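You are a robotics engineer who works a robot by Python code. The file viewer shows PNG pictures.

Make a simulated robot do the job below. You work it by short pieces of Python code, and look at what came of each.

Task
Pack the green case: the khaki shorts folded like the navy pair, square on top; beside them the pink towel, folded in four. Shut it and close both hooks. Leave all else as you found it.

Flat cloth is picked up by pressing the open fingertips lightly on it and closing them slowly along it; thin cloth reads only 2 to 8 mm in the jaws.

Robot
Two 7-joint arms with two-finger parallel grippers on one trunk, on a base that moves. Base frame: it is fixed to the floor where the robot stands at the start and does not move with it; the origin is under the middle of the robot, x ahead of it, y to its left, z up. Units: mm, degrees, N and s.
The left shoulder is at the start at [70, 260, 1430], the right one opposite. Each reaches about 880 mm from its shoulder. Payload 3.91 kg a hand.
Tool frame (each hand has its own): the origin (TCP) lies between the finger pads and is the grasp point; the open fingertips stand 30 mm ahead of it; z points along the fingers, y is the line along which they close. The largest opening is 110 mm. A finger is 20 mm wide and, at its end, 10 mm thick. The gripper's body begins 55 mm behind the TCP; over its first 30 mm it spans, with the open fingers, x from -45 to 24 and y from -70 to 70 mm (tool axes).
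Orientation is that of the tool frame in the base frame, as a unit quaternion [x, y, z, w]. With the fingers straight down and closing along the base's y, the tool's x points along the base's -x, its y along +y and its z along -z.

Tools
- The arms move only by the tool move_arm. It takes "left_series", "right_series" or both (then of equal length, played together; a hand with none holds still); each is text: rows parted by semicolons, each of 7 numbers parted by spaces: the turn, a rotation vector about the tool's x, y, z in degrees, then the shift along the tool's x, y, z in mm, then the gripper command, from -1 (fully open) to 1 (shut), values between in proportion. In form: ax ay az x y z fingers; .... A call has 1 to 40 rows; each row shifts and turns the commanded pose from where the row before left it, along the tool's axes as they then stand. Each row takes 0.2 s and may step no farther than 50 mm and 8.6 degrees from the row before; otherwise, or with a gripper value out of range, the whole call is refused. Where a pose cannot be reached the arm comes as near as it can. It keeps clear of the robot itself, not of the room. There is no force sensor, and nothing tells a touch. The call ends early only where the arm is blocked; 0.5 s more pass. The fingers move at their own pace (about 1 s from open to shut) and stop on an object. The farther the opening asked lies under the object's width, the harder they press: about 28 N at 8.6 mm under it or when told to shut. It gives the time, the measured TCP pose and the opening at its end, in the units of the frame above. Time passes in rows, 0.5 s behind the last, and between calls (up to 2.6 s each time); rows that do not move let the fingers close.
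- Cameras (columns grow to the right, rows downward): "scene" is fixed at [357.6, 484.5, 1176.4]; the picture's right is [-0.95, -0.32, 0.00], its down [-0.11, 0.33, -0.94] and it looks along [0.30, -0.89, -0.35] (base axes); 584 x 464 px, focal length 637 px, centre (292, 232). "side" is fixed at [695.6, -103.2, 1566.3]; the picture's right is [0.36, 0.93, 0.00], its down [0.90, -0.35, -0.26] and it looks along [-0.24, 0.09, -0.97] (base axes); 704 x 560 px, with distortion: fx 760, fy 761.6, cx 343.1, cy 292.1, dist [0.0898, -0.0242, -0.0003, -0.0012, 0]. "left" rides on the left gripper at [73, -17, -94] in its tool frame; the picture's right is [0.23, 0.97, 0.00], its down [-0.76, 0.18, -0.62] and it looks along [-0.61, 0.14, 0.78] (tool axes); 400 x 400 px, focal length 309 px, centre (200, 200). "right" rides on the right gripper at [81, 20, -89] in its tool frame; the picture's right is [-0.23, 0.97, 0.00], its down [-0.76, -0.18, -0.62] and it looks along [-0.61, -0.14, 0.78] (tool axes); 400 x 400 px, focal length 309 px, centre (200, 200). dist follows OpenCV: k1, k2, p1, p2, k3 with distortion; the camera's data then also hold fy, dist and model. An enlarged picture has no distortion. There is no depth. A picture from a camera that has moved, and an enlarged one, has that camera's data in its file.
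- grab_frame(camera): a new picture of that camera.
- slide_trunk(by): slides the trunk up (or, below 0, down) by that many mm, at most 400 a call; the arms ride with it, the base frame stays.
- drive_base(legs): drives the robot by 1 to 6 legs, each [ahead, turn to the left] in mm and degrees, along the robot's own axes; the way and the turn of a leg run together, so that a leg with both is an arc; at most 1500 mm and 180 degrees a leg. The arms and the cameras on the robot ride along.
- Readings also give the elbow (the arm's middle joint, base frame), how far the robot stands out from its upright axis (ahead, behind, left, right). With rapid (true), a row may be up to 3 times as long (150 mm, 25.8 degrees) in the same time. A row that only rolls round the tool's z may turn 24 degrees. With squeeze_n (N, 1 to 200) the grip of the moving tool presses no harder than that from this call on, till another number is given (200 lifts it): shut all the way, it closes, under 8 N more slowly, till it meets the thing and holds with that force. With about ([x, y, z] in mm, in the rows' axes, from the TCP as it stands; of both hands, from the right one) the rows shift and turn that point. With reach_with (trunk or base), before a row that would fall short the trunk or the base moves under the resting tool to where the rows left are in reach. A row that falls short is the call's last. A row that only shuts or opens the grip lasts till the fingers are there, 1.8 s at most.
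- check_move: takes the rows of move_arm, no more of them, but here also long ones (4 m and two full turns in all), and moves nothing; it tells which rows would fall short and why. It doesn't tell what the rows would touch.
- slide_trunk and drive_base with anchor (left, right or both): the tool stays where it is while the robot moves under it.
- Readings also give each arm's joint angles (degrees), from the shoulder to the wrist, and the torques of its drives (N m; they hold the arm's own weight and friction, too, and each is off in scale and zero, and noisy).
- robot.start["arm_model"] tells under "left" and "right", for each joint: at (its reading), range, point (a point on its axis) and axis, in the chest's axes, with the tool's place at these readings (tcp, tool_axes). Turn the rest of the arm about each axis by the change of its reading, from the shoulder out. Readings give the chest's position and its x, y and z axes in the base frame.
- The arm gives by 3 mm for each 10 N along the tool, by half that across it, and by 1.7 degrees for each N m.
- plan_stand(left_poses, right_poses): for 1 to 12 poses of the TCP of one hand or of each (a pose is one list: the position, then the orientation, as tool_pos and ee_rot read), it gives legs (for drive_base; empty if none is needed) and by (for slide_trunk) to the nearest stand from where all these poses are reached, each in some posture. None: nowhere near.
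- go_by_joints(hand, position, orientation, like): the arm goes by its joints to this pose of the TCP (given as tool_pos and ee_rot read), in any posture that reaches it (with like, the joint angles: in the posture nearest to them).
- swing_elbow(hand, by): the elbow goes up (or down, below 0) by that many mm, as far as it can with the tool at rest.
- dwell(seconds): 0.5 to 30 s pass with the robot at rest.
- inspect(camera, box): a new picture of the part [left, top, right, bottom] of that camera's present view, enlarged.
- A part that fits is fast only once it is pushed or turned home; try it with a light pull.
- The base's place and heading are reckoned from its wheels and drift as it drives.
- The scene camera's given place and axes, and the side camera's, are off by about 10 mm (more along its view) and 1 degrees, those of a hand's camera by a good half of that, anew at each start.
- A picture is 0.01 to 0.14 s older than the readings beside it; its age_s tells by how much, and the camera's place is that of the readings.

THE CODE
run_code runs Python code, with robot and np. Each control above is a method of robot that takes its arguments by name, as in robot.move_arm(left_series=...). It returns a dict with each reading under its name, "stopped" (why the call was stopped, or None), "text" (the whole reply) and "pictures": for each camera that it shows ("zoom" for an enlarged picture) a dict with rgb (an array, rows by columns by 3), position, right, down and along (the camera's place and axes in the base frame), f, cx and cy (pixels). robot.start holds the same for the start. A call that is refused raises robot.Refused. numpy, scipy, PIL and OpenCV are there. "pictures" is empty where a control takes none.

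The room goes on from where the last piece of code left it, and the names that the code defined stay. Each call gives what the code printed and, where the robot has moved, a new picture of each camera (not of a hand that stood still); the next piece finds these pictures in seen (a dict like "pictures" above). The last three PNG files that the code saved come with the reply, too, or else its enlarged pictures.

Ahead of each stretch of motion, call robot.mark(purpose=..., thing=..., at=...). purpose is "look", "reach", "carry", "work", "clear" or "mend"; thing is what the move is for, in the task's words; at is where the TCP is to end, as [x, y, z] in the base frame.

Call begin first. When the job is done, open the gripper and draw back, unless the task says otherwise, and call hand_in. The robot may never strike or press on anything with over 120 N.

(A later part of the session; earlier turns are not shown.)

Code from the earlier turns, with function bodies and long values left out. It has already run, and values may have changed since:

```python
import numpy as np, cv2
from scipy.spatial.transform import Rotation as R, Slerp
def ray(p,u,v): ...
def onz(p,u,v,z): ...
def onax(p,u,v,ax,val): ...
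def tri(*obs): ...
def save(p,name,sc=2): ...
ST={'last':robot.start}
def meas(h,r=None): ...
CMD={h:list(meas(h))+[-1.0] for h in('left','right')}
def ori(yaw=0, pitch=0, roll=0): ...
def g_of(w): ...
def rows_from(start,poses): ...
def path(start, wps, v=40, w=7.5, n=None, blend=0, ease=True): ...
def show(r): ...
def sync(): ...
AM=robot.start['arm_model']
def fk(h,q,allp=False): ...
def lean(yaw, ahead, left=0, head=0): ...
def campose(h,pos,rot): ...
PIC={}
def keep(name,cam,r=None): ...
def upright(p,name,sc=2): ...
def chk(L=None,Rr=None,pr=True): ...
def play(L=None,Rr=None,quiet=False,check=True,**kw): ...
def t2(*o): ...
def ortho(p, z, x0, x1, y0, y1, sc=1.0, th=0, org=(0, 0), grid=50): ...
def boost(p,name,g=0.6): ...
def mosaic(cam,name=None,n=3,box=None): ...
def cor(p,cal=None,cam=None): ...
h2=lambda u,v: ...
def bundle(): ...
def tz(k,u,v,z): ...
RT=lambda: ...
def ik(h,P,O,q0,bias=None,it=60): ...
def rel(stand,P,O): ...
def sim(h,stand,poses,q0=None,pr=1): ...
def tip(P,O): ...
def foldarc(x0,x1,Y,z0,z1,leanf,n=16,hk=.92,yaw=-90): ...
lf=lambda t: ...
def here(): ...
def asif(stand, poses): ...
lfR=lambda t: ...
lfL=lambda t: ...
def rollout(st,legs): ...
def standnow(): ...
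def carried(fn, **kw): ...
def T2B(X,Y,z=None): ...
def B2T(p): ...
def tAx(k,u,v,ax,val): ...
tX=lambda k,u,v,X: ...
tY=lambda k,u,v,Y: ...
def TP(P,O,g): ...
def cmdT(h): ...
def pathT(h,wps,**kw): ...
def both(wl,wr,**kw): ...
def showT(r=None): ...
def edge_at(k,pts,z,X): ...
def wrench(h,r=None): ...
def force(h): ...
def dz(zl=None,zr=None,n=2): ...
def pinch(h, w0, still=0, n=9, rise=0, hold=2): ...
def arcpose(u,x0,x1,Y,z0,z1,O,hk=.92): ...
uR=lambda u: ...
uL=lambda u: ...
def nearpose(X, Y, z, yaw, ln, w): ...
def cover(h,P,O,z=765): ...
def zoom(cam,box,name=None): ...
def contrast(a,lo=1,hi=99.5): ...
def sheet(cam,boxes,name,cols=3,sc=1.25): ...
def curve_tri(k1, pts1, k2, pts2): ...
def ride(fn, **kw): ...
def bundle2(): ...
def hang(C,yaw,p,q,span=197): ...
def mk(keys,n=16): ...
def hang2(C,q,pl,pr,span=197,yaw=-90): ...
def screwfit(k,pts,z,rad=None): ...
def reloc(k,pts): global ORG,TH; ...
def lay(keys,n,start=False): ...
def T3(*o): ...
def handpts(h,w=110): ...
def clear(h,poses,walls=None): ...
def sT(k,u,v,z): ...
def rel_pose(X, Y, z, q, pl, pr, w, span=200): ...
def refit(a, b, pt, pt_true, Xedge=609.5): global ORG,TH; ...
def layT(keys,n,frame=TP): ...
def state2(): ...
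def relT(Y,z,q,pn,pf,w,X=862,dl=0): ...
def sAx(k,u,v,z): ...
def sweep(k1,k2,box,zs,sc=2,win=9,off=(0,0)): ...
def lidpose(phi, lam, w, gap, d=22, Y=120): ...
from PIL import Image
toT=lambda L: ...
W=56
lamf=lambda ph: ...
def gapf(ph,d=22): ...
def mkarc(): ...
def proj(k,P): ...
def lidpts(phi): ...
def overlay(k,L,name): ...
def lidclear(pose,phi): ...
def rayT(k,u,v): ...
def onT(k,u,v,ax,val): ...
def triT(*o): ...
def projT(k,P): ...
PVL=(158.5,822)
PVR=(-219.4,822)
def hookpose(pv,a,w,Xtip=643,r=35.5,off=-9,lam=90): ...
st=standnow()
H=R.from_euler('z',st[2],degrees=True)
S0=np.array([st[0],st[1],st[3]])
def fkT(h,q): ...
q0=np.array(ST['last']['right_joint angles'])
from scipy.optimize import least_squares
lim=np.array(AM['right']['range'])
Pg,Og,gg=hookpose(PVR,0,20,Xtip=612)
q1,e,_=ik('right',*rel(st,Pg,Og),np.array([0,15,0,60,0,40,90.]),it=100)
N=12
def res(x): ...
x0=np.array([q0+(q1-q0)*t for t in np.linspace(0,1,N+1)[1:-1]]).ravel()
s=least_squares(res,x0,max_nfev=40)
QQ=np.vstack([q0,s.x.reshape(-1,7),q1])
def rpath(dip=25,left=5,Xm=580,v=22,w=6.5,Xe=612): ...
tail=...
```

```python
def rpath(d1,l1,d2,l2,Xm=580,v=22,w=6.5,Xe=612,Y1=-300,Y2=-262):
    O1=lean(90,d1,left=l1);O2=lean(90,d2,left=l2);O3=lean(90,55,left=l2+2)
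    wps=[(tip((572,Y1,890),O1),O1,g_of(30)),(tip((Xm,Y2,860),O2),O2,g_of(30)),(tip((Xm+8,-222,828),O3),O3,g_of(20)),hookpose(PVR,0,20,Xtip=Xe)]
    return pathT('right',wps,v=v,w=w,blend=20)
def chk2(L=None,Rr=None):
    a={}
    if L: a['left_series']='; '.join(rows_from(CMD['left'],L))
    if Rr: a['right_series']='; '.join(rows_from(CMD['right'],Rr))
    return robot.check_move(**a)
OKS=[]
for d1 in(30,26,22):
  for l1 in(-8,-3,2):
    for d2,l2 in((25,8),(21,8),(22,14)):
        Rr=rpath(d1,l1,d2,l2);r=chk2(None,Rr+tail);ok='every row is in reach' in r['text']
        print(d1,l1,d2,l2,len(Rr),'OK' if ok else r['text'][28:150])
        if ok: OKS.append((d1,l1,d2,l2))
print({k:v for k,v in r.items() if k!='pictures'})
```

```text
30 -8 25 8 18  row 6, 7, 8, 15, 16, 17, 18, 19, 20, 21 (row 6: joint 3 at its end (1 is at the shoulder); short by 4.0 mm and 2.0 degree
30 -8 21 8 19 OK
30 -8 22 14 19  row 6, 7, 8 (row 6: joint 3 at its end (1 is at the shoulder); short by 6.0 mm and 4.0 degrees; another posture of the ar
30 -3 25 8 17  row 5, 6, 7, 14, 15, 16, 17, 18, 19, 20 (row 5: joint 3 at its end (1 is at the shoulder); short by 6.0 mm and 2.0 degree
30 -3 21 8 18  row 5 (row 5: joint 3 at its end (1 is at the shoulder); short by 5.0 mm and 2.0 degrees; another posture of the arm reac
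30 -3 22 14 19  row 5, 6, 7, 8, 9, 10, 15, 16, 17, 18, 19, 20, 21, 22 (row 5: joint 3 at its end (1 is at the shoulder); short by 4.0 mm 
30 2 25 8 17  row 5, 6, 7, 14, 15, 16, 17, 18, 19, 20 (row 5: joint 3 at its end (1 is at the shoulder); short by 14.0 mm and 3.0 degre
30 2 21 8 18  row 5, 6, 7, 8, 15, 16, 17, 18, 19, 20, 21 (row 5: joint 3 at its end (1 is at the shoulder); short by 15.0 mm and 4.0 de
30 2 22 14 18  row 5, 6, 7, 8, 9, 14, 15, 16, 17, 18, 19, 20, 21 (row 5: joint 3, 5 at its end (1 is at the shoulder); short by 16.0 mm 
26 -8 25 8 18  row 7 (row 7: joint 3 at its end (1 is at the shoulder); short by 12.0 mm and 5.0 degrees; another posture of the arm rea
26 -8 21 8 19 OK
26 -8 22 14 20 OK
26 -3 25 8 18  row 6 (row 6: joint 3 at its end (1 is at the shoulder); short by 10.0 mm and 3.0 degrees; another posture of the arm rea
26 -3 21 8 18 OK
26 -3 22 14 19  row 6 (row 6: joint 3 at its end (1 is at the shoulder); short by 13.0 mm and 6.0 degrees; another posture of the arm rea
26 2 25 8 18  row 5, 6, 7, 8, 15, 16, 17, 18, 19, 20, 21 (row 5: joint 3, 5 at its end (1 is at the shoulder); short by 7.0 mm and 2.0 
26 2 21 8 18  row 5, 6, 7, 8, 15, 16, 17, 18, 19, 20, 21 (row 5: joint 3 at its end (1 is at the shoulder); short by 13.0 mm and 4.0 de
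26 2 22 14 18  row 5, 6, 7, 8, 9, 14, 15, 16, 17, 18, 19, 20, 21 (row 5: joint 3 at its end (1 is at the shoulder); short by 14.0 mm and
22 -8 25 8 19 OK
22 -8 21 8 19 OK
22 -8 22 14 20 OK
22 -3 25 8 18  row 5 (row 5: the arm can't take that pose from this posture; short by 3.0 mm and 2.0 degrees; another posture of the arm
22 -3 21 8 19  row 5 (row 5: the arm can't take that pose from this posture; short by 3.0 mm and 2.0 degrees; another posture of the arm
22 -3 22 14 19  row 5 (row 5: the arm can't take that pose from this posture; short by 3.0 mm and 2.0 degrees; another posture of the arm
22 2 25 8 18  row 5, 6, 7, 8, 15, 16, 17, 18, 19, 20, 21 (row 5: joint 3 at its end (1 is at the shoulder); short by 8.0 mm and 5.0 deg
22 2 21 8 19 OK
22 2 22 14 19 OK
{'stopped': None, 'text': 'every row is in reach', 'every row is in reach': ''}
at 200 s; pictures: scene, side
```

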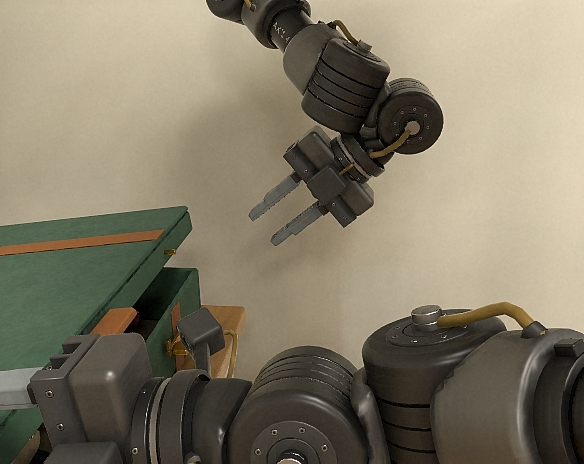

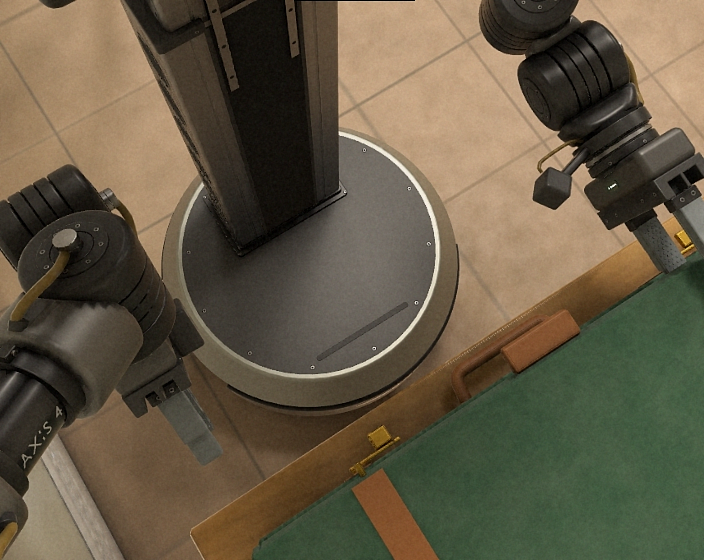

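```python
end=[lidpose(p,l,W,30,d=d) for p,l,d in[(7,82.2,21),(5,82.8,18),(3.2,83.5,15),(2.1,84,12),(1.8,84,8),(1.75,84,3),(1.75,84,-3),(1.75,84,-12),(1.75,84,-24)]]
for q in end: print(B2T(q[0]).round(1),clear('left',[q]))
robot.mark(purpose='work',thing='lid of the green case',at=[float(x) for x in end[-1][0].round(0)])
play(end);showT()
mosaic('left','ld4',2);overlay('ld4',lidpts(0),'ld4.png')
```

```text
[652.4 120.  919.7] 33.3
[647.1 120.  906.5] 19.8
[642.4 120.  894.5] 7.7
[638.5 120.  887.2] 0.3
[634.3 120.  885.6] 0.0
[629.3 120.  885.7] 1.2
[623.4 120.  886.4] 7.2
[614.4 120.  887.3] 16.1
[602.5 120.  888.6] 28.1
t 201.7 stopped None
  left [493.1 228.9 888.7] err [0.3 0.3 0.1] 0.3deg w 56.4 j [-23.1, 13.1, -42.7, 87.5, 47.1, 18.4, 105.4]
  right [ 520.3 -214.6  923.7] err [ 0.2 -0.2 -0.1] 0.0deg w 30.4 j [50.4, 25.4, -141.0, 122.3, -52.6, -114.8, 98.3]
  left tip [632.7 120.1 885.6] err [0.3 0.2 0.1] w 56.4 tq [-2.87, -0.04, 0.08, 7.18, 0.85, 0.78, 0.11]
  right tip [ 566.  -320.2  904.5] err [ 0.2 -0.2 -0.1] w 30.4 tq [12.32, 1.55, 1.14, 4.81, -0.18, -0.78, 0.0]
at 202 s; pictures: scene, left, side, ld4.png
```

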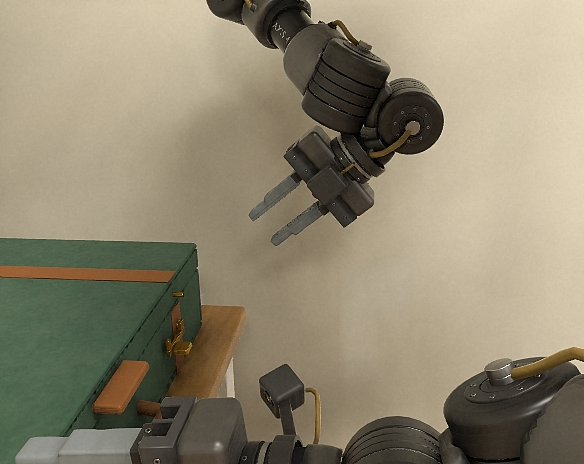

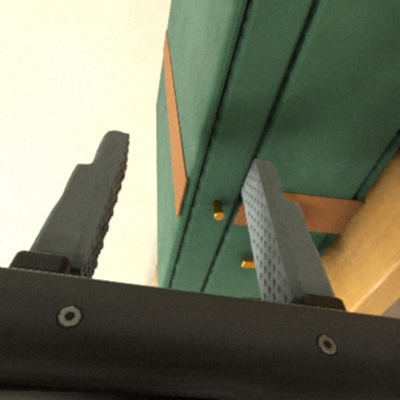

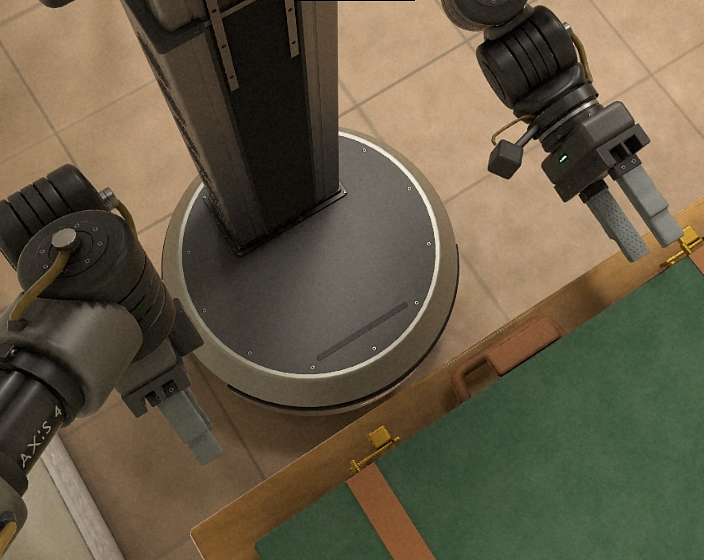

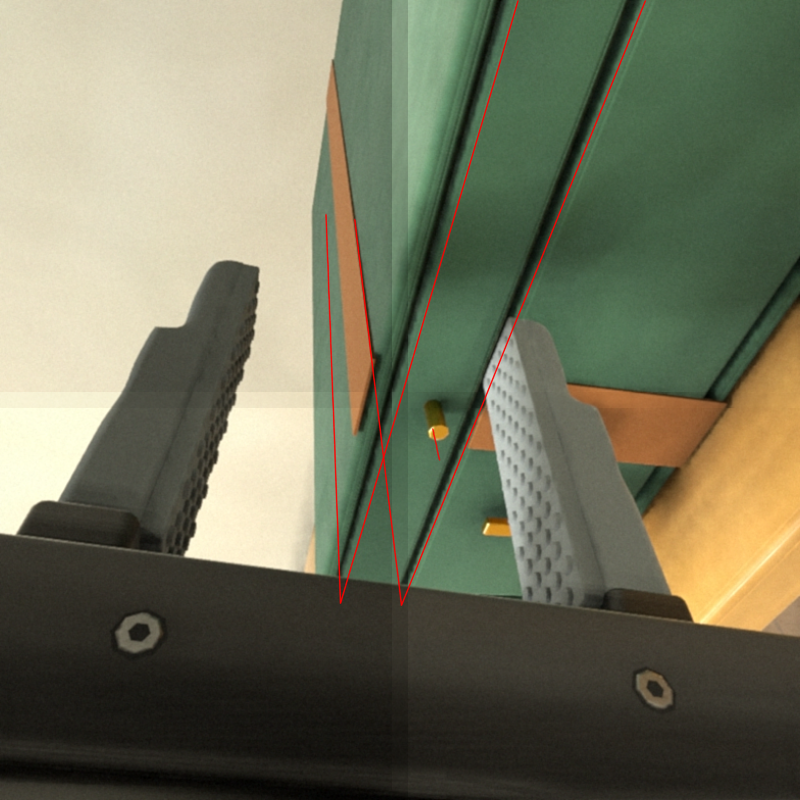

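```python
Ol=lean(90,87)
L=pathT('left',[(tip((617,152,853),Ol),Ol,g_of(36)),hookpose(PVL,0,20,Xtip=616)],v=16,w=5,blend=15)
Rr=rpath(24,-8,21,8,Xe=614)
print(len(L),len(Rr),chk(L,Rr+tail))
robot.mark(purpose='reach',thing='hooks of the green case',at=[float(x) for x in Rr[-1][0].round(0)])
play(L,Rr);showT();print(ST['last']['right_elbow'])
mosaic('left','hl1',2);mosaic('right','hr1',2);z=zoom('scene',[150,280,270,400],'hs1');Image.fromarray(np.asarray(z['rgb'])).save('hs1.png')
```

```text
every row is in reach
8 19 True
t 207.4 stopped None
  left [461.5 298.4 813.1] err [-0.7  0.4  0.1] 0.3deg w 20.0 j [-18.6, 8.6, -30.9, 57.1, 46.8, 43.9, 123.5]
  right [533.8 -73.7 813.4] err [-0.2 -0.7  0.4] 0.4deg w 20.3 j [-13.3, -6.7, -39.7, 43.1, 58.8, 45.9, -57.2]
  left tip [615.4 194.4 813.1] err [-0.6  0.5  0.1] w 20.0 tq [-1.17, 1.41, 0.62, 4.69, 1.3, 0.82, 0.17]
  right tip [ 613.7 -184.3  813.4] err [-0.3 -0.6  0.4] w 20.3 tq [-1.41, -5.62, -0.69, 3.73, 1.1, 0.83, -0.08]
[250.0, -211.0, 1059.0]
at 207 s; pictures: scene, right, left, side, hl1.png, hr1.png, hs1.png
```

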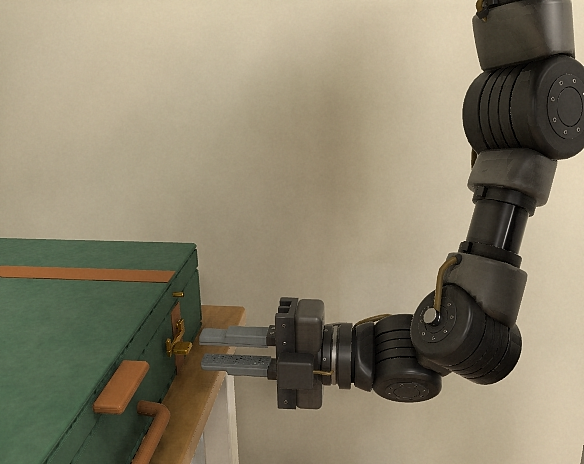

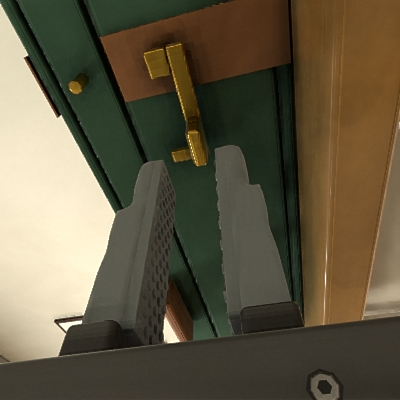

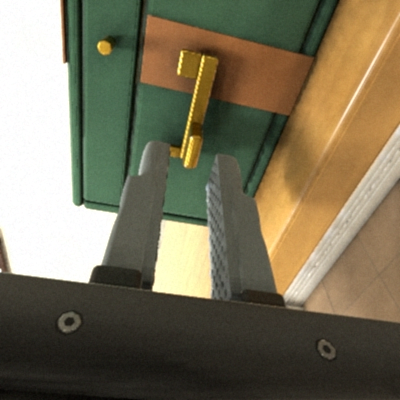

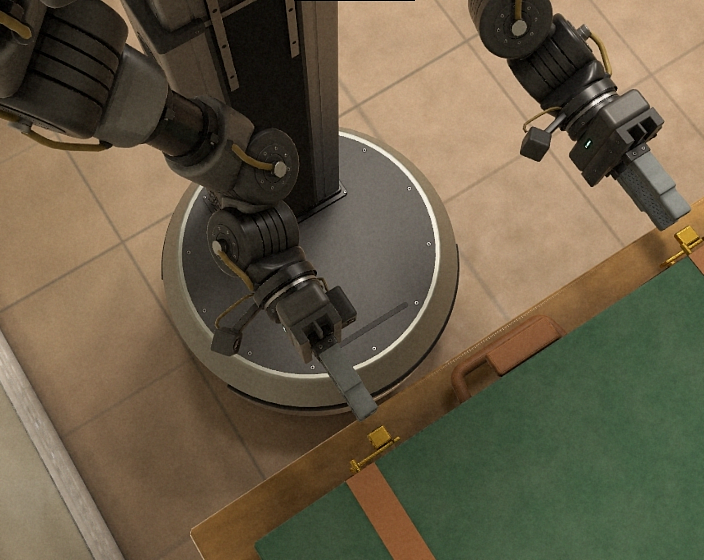

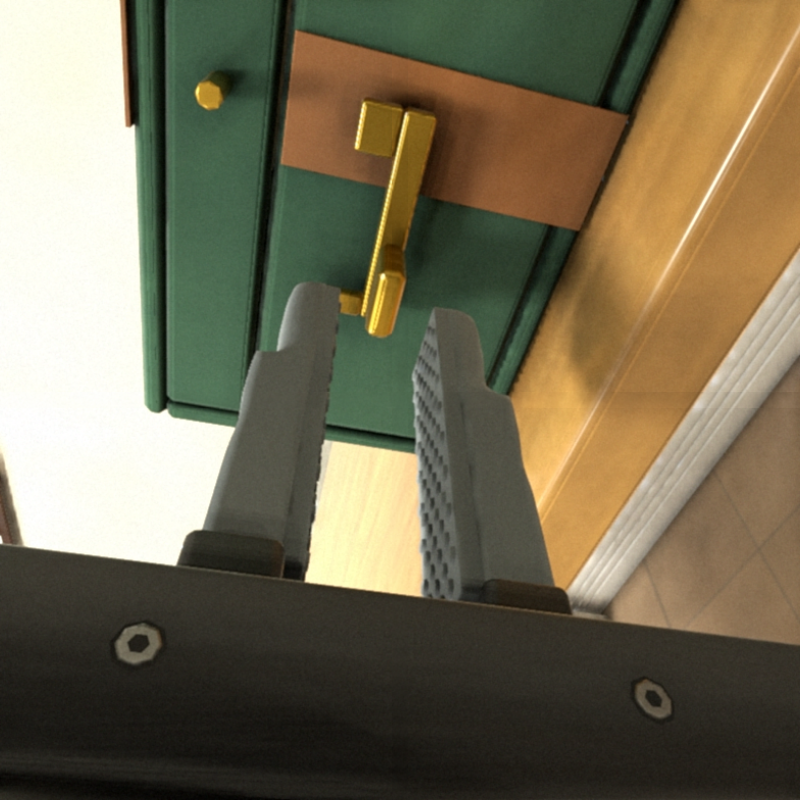

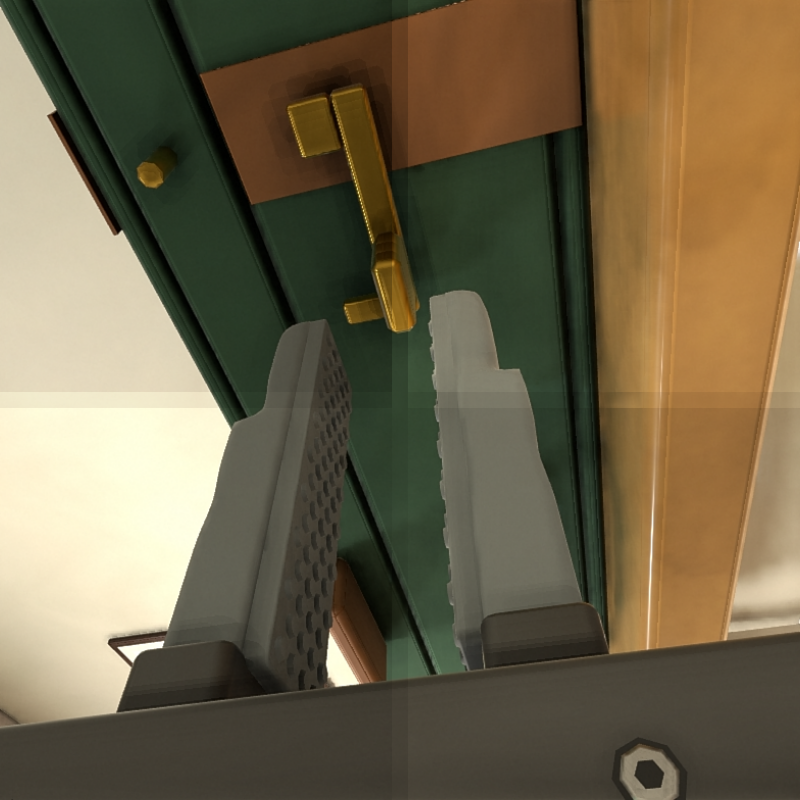

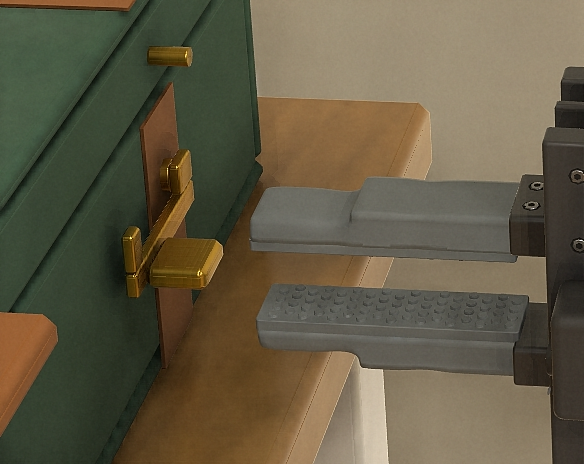

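```python
mosaic('side','sd2',2)
print('LEFT')
print(' head',[onT('hl1',u,v,0,647).round(1) for u,v in[(362,101),(403,107),(394,156),(355,150)]])
print(' arm start',[onT('hl1',u,v,0,647).round(1) for u,v in[(407,111),(437,115)]],'tip',[onT('hl1',u,v,0,647).round(1) for u,v in[(362,295),(360,317)]])
print(' tab face',[onT('hl1',u,v,0,630).round(1) for u,v in[(382,273),(405,277),(390,337),(366,333)]])
print(' pin end',onT('hl1',208,95,0,644).round(1),triT(('hl1',208,95),('ld4',438,432)))
print(' head tri',triT(('hl1',378,128),('hk_l',258,260)))
print('RIGHT')
print(' head',[onT('hr1',u,v,0,647).round(1) for u,v in[(287,108),(327,99),(341,149),(300,159)]])
print(' arm start',[onT('hr1',u,v,0,647).round(1) for u,v in[(332,97),(365,90)]],'tip',[onT('hr1',u,v,0,647).round(1) for u,v in[(344,308),(349,325)]])
print(' tab face',[onT('hr1',u,v,0,630).round(1) for u,v in[(373,269),(399,264),(416,328),(390,334)]])
print(' pin end',onT('hr1',150,175,0,644).round(1),triT(('hr1',150,175),('hs1',191,57)))
print(' head tri',triT(('hr1',314,129),('hs1',186,170)),'tab tri',triT(('hr1',395,299),('hs1',214,263)))
for h,k,ks in(('left','hl1',['sd2']),('right','hr1',['sd2','hs1'])):
    p,s=meas(h);P=B2T(p);O=RT().inv()*s
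    for kk in [k]+ks:
        im=PIC[kk].setdefault('ov',np.asarray(PIC[kk]['rgb']).copy())
        for sy in(10,-10):
            q=[projT(kk,P+O.apply([sx,sy*m,30])) for sx,m in[(-10,1),(10,1),(10,2),(-10,2),(-10,1)]]
            for a,b in zip(q,q[1:]): cv2.line(im,tuple(int(round(x*4)) for x in a),tuple(int(round(x*4)) for x in b),(255,0,0),1,cv2.LINE_AA,2)
cr=lambda k,x,y,s:cv2.resize(PIC[k]['ov'][y:y+s,x:x+s],(500,500),interpolation=cv2.INTER_CUBIC)
Image.fromarray(np.vstack([np.hstack([cr('hl1',260,200,250),cr('hr1',260,200,250),cr('hs1',110,130,250)]),np.hstack([cr('sd2',1270,380,125),cr('sd2',680,780,170),np.zeros((500,500,3),np.uint8)])])).save('sd2.png')
```

```text
LEFT
 head [array([647. , 153. , 825.6]), array([647. , 152.1, 816.2]), array([647. , 163.3, 815.8]), array([647. , 164. , 825.2])]
 arm start [array([647. , 152.8, 815.1]), array([647. , 152. , 808.1])] tip [array([647. , 202.3, 816.3]), array([647. , 209.4, 815.5])]
 tab face [array([630. , 185.8, 813.8]), array([630. , 185.7, 808.1]), array([630. , 203.4, 807.9]), array([630. , 203.6, 814.3])]
 pin end [644.  158.7 859.4] (array([642.2, 158.1, 858.9]), [0.1, 0.1])
 head tri (array([647.6, 158.3, 821. ]), [0.3, 0.3])
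RIGHT
 head [array([ 647. , -228.9,  824.9]), array([ 647. , -228.7,  815.9]), array([ 647. , -218.1,  816. ]), array([ 647. , -218.1,  825.6])]
 arm start [array([ 647. , -228.8,  814.8]), array([ 647. , -228.5,  807.6])] tip [array([ 647. , -178.6,  826.8]), array([ 647. , -173.2,  826.9])]
 tab face [array([ 630. , -196.1,  813.7]), array([ 630. , -195.9,  807.8]), array([ 630. , -178.7,  807.6]), array([ 630. , -178.4,  814.1])]
 pin end [ 644.  -223.2  859. ] (array([ 643.8, -222.6,  857.6]), [1.4, 1.4])
 head tri (array([ 648.4, -222.7,  819.9]), [1.0, 1.0]) tab tri (array([ 630.6, -186.8,  810.2]), [0.7, 0.7])
at 207 s; pictures: sd2.png
```

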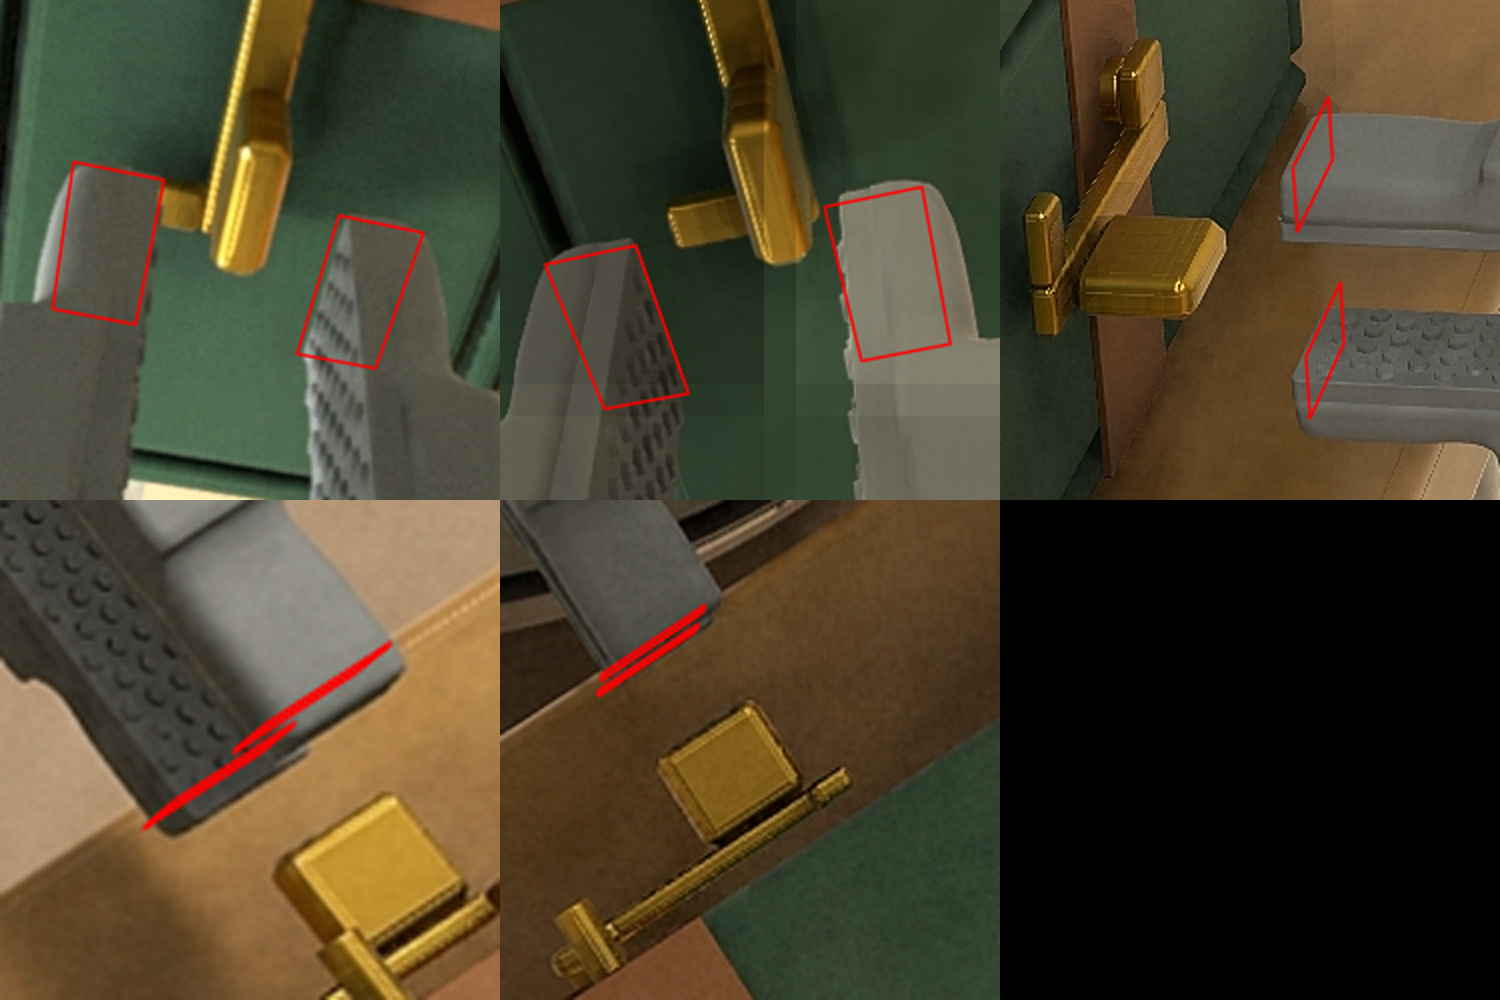

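```python
PVL=(158.2,820.8);PVR=(-222.7,821.7);WH=56
def push(pv,a,low=-13.7,Xtip=640.5,w=WH): return TP(*hookpose(pv,a,w,Xtip=Xtip,r=36.3,off=low+w/2))
def seq_in(pv):
    return [push(pv,0,-20,618,w=30),push(pv,0,-20,625,w=42),push(pv,0,-19.5,633,w=WH),push(pv,0,-19,639),push(pv,0,-18.5,640.5)]
def seq_turn(pv):
    return [push(pv,a,np.interp(a,[0,16],[-17,-13.7])) for a in[2,7,14,22,30,38,46,54,62,70,77,83,88,91,92.5]]
Li,Ri=seq_in(PVL),seq_in(PVR);Lt,Rt=seq_turn(PVL),seq_turn(PVR)
assert chk(Li+Lt,Ri+Rt)
robot.mark(purpose='work',thing='hooks of the green case',at=[float(x) for x in Rt[-1][0].round(0)])
play(Li+Lt,Ri+Rt);showT()
mosaic('left','hl2',2);mosaic('right','hr2',2);z=zoom('scene',[130,250,250,370],'hs2');Image.fromarray(np.asarray(z['rgb'])).save('hs2.png')
```

```text
every row is in reach
t 211.6 stopped None
  left [496.6 252.7 856.2] err [ 0.3  0.6 -0.2] 0.2deg w 55.6 j [-11.9, 14.0, -58.3, 65.5, 68.1, 22.0, 35.0]
  right [ 570.9 -120.9  857.8] err [0.3 0.6 0.5] 0.3deg w 55.6 j [-22.8, 1.4, -26.3, 73.5, 31.0, 37.2, 13.1]
  left tip [640.9 142.9 856.1] err [ 0.4  0.5 -0.2] w 55.6 tq [0.36, 1.7, 0.61, 5.86, 1.59, 0.64, 0.07]
  right tip [ 640.9 -237.9  857.8] err [0.4 0.5 0.5] w 55.6 tq [-2.26, -2.68, -0.43, 5.67, 0.46, 0.95, -0.02]
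at 212 s; pictures: scene, right, left, side, hl2.png, hr2.png, hs2.png
```

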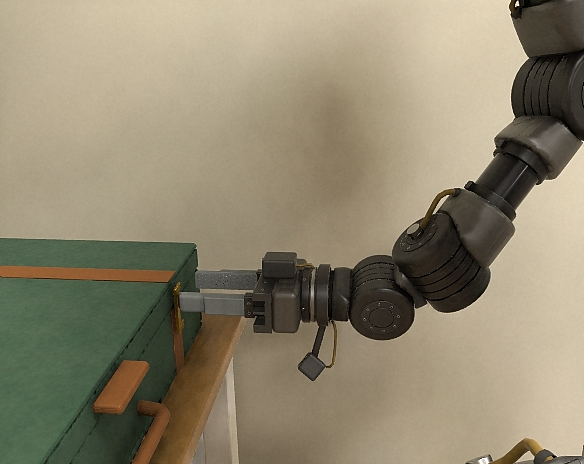

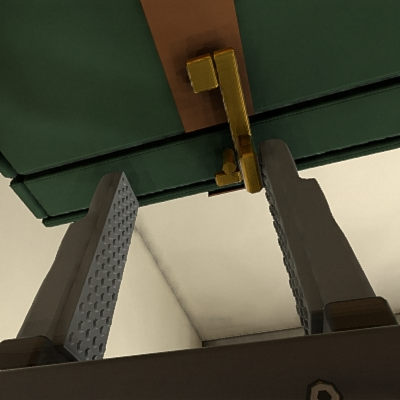

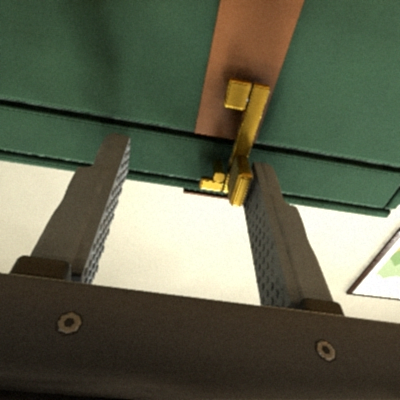

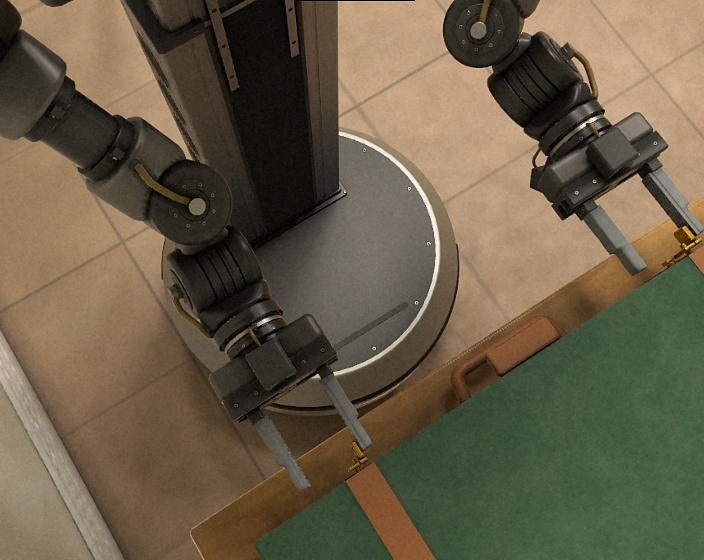

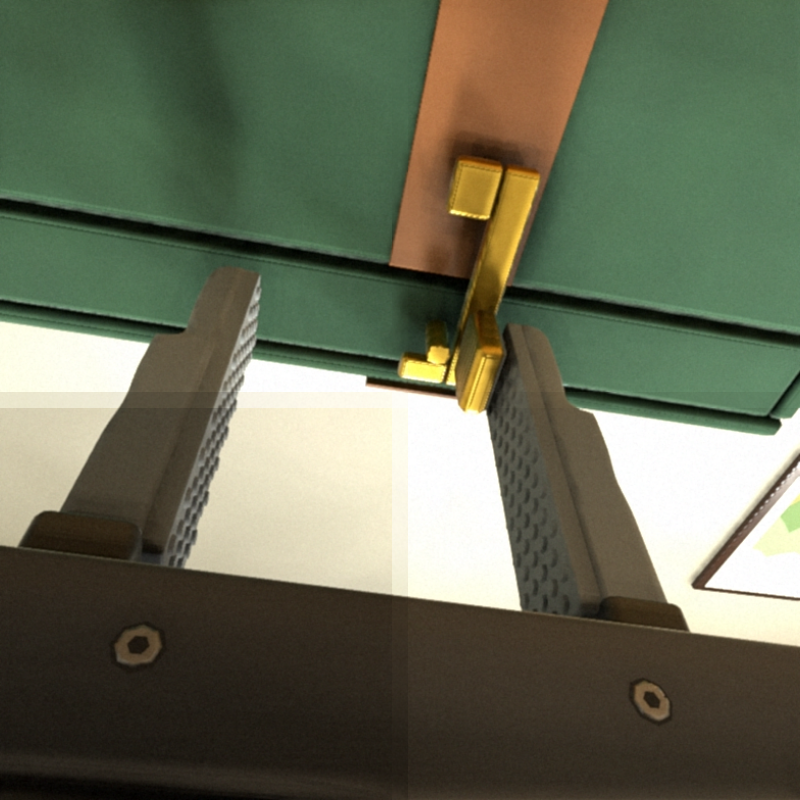

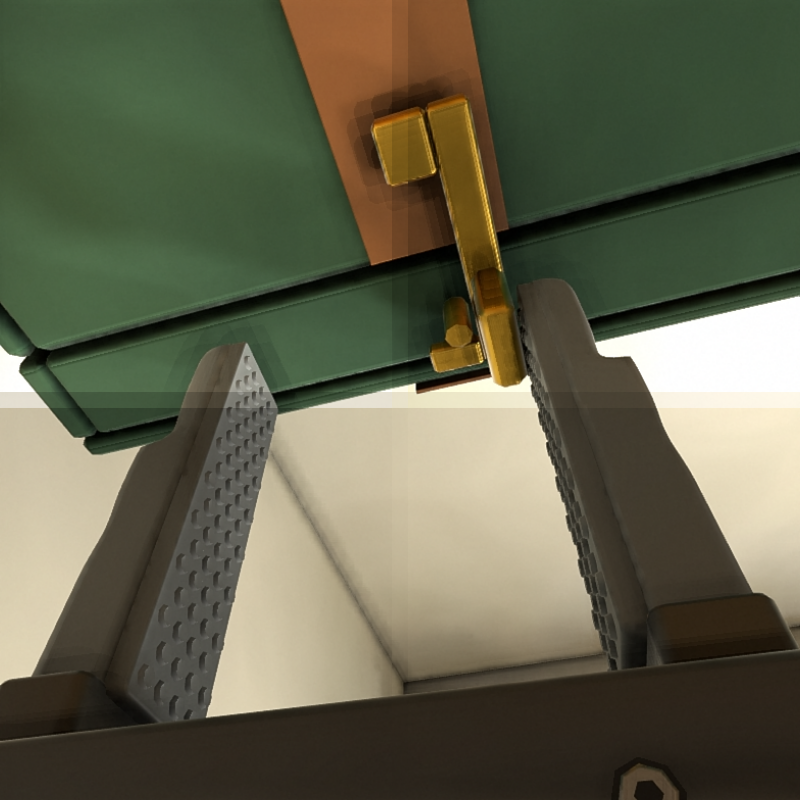

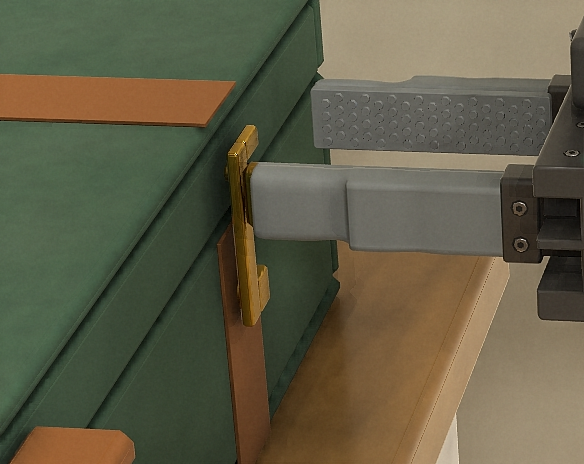

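```python
sheet('left',[[170,65,290,215]],'zl',cols=1,sc=2);sheet('right',[[160,40,280,205]],'zr',cols=1,sc=2)
sheet('side',[[640,210,704,280],[330,425,394,495]],'zs',cols=2,sc=1)
print('L arm edge',[onT('hl2',u,v,0,647).round(1) for u,v in[(507,175),(470,290),(446,382)]],'outer',[onT('hl2',u,v,0,647).round(1) for u,v in[(539,178),(500,310)]],'nose',onT('hl2',399,370,0,647).round(1),'pin',onT('hl2',438,354,0,643).round(1))
print('R arm edge',[onT('hr2',u,v,0,647).round(1) for u,v in[(429,110),(470,290)]],'outer',[onT('hr2',u,v,0,647).round(1) for u,v in[(467,103),(503,280)]],'nose',onT('hr2',432,362,0,647).round(1),'pin',onT('hr2',459,335,0,643).round(1))
```

```text
L arm edge [array([647. , 163.1, 817.2]), array([647. , 162.4, 844.4]), array([647. , 163.1, 871.6])] outer [array([647. , 169.8, 816.5]), array([647. , 170.8, 848.3])] nose [647.  150.4 870.1] pin [643.  158.3 860.7]
R arm edge [array([ 647. , -218.6,  813.4]), array([ 647. , -218.8,  849.9])] outer [array([ 647. , -211.9,  814.1]), array([ 647. , -211.7,  849.5])] nose [ 647.  -230.9  865.5] pin [ 643.  -223.2  857.5]
at 212 s; pictures: zl.png, zr.png, zs.png
```

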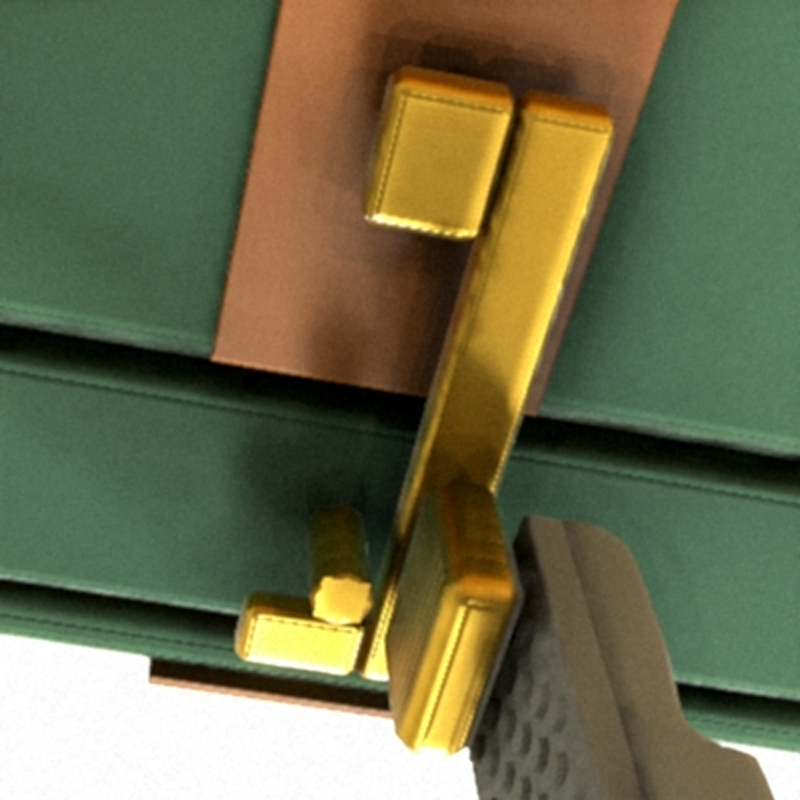

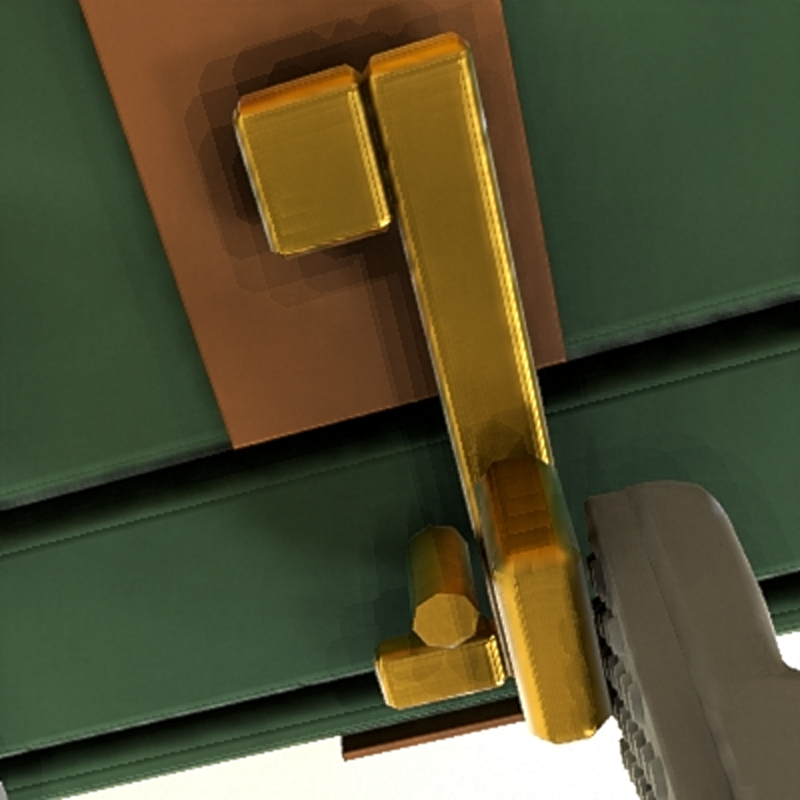

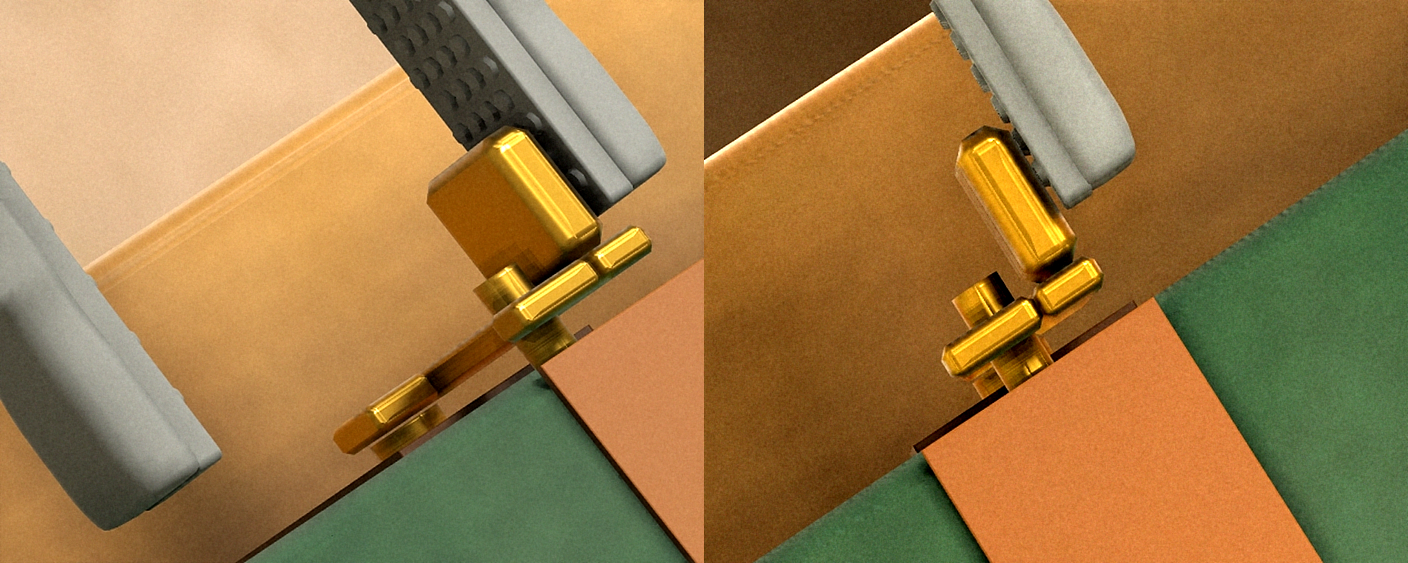

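```python
def away(h,dy):
    P,O,g=cmdT(h);O2=lean(0,70);t=P+O.apply([0,0,30])
    return [(P+[-22,4,0],O,g_of(80)),(tip((525,t[1]+dy,900),O2),O2,-1)]
L,Rr=both(away('left',25),away('right',-35),v=24,w=6,blend=12)
print(len(L));assert chk(L,Rr)
robot.mark(purpose='clear',thing='hooks of the green case',at=[float(x) for x in Rr[-1][0].round(0)])
play(L,Rr);showT()
sheet('side',[[640,210,704,280],[330,425,394,495]],'zs',cols=2,sc=1)
mosaic('left','hl3',2);mosaic('right','hr3',2)
```

```text
7
every row is in reach
t 213.5 stopped None
  left [379.7 255.2 910.6] err [-0.2  0.8  0.3] 0.5deg w 110.0 j [-26.7, 31.6, -66.5, 105.1, 69.0, 0.2, 17.6]
  right [ 466.4 -178.3  910.9] err [ 0.4 -0.3  0.6] 0.2deg w 109.7 j [-44.8, 12.3, -29.4, 107.6, 31.8, 9.4, 3.3]
  left tip [524.9 168.  900.2] err [-0.1  0.8  0.3] w 110.0 tq [-6.14, 5.62, 0.5, 6.5, 0.78, 0.86, 0.2]
  right tip [ 525.3 -273.9  900.6] err [ 0.4 -0.4  0.6] w 109.7 tq [-9.58, -0.6, -0.71, 6.06, 0.09, 0.97, -0.06]
at 214 s; pictures: scene, right, left, side, zs.png, hl3.png, hr3.png
```

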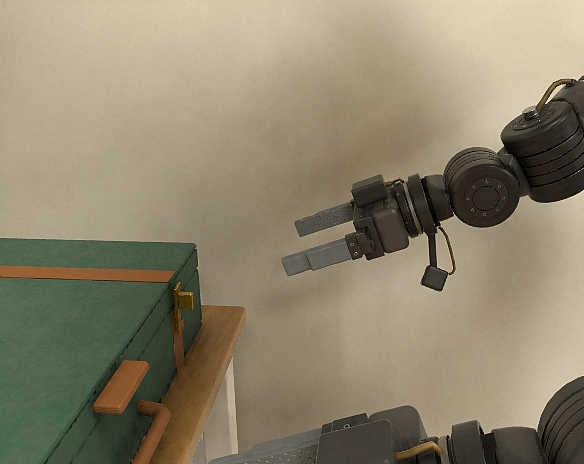

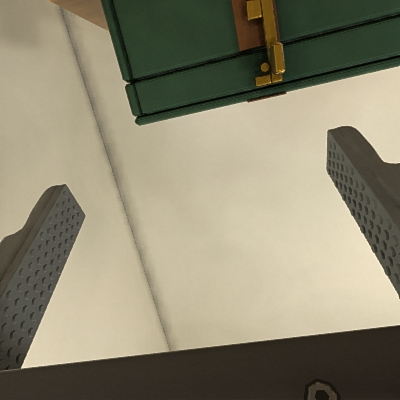

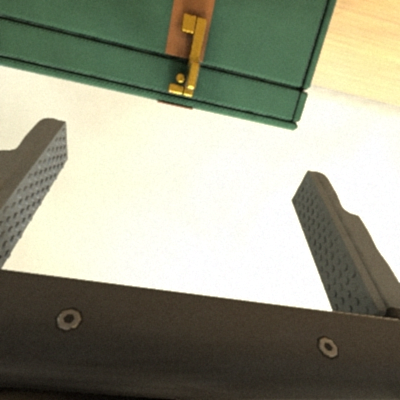

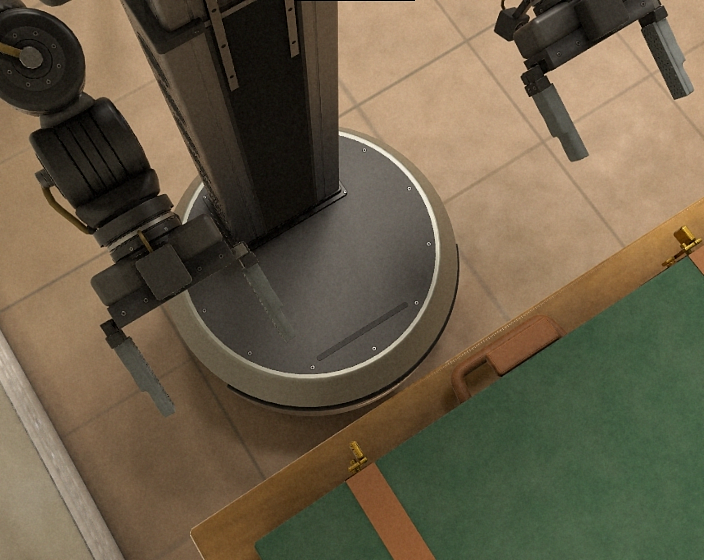

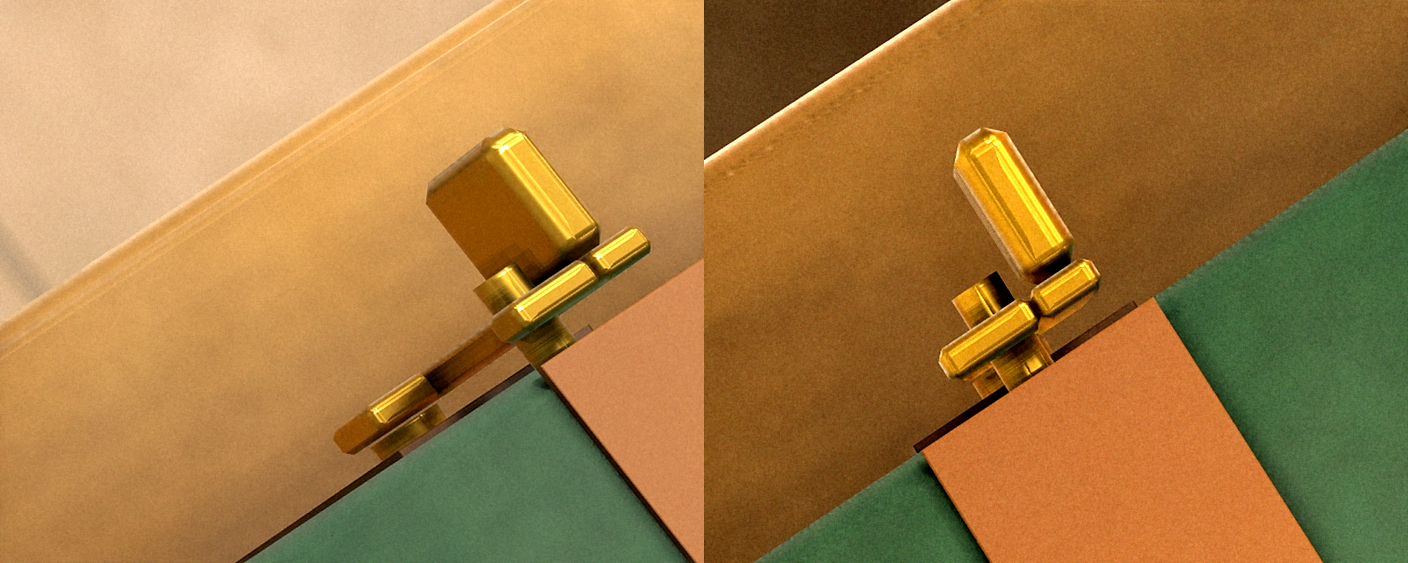

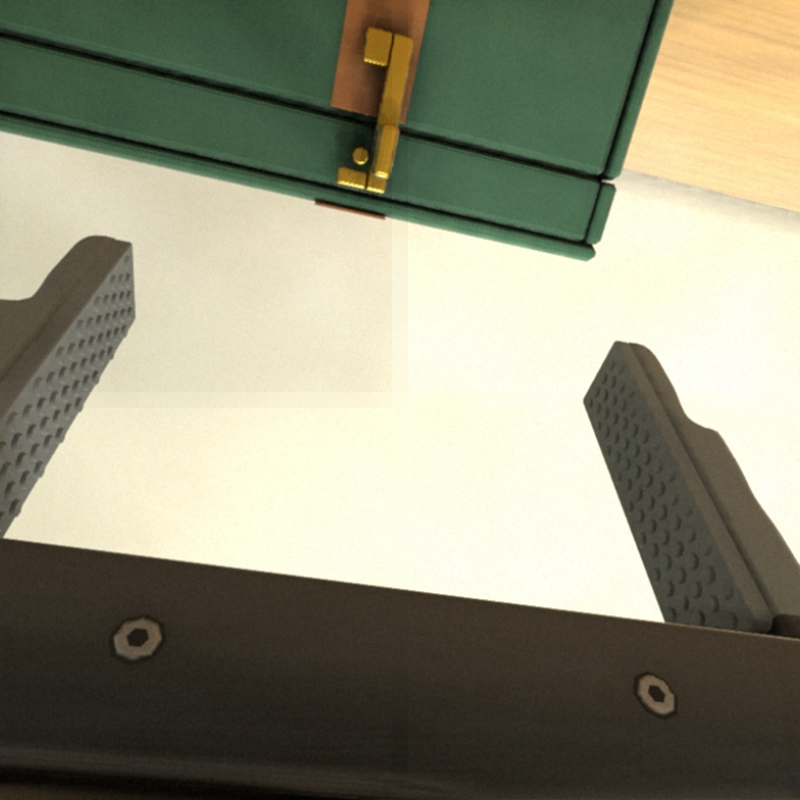

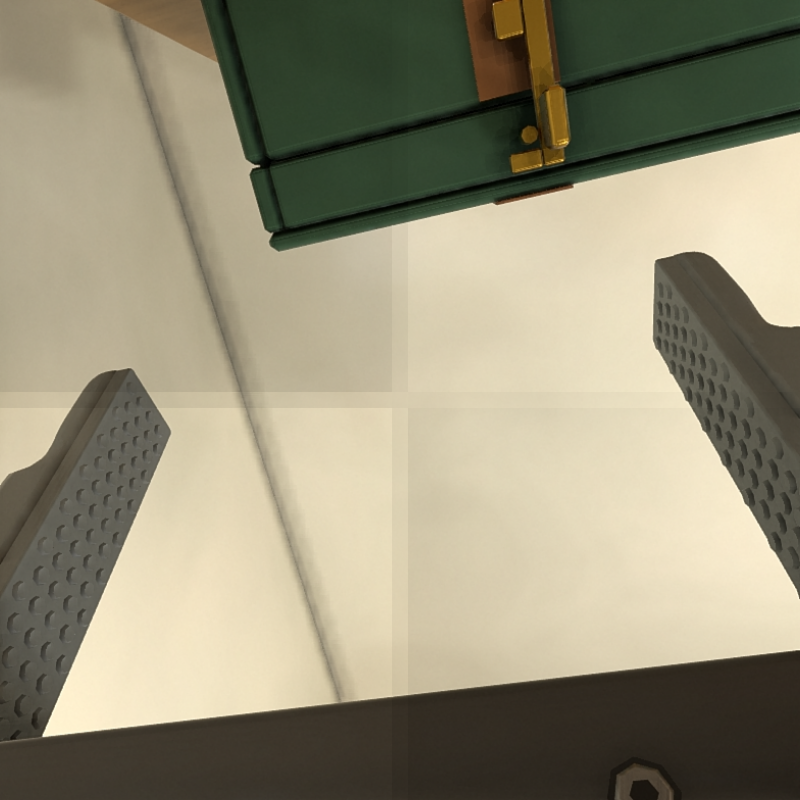

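Request:
hand_in()

```text
Handed in.
```

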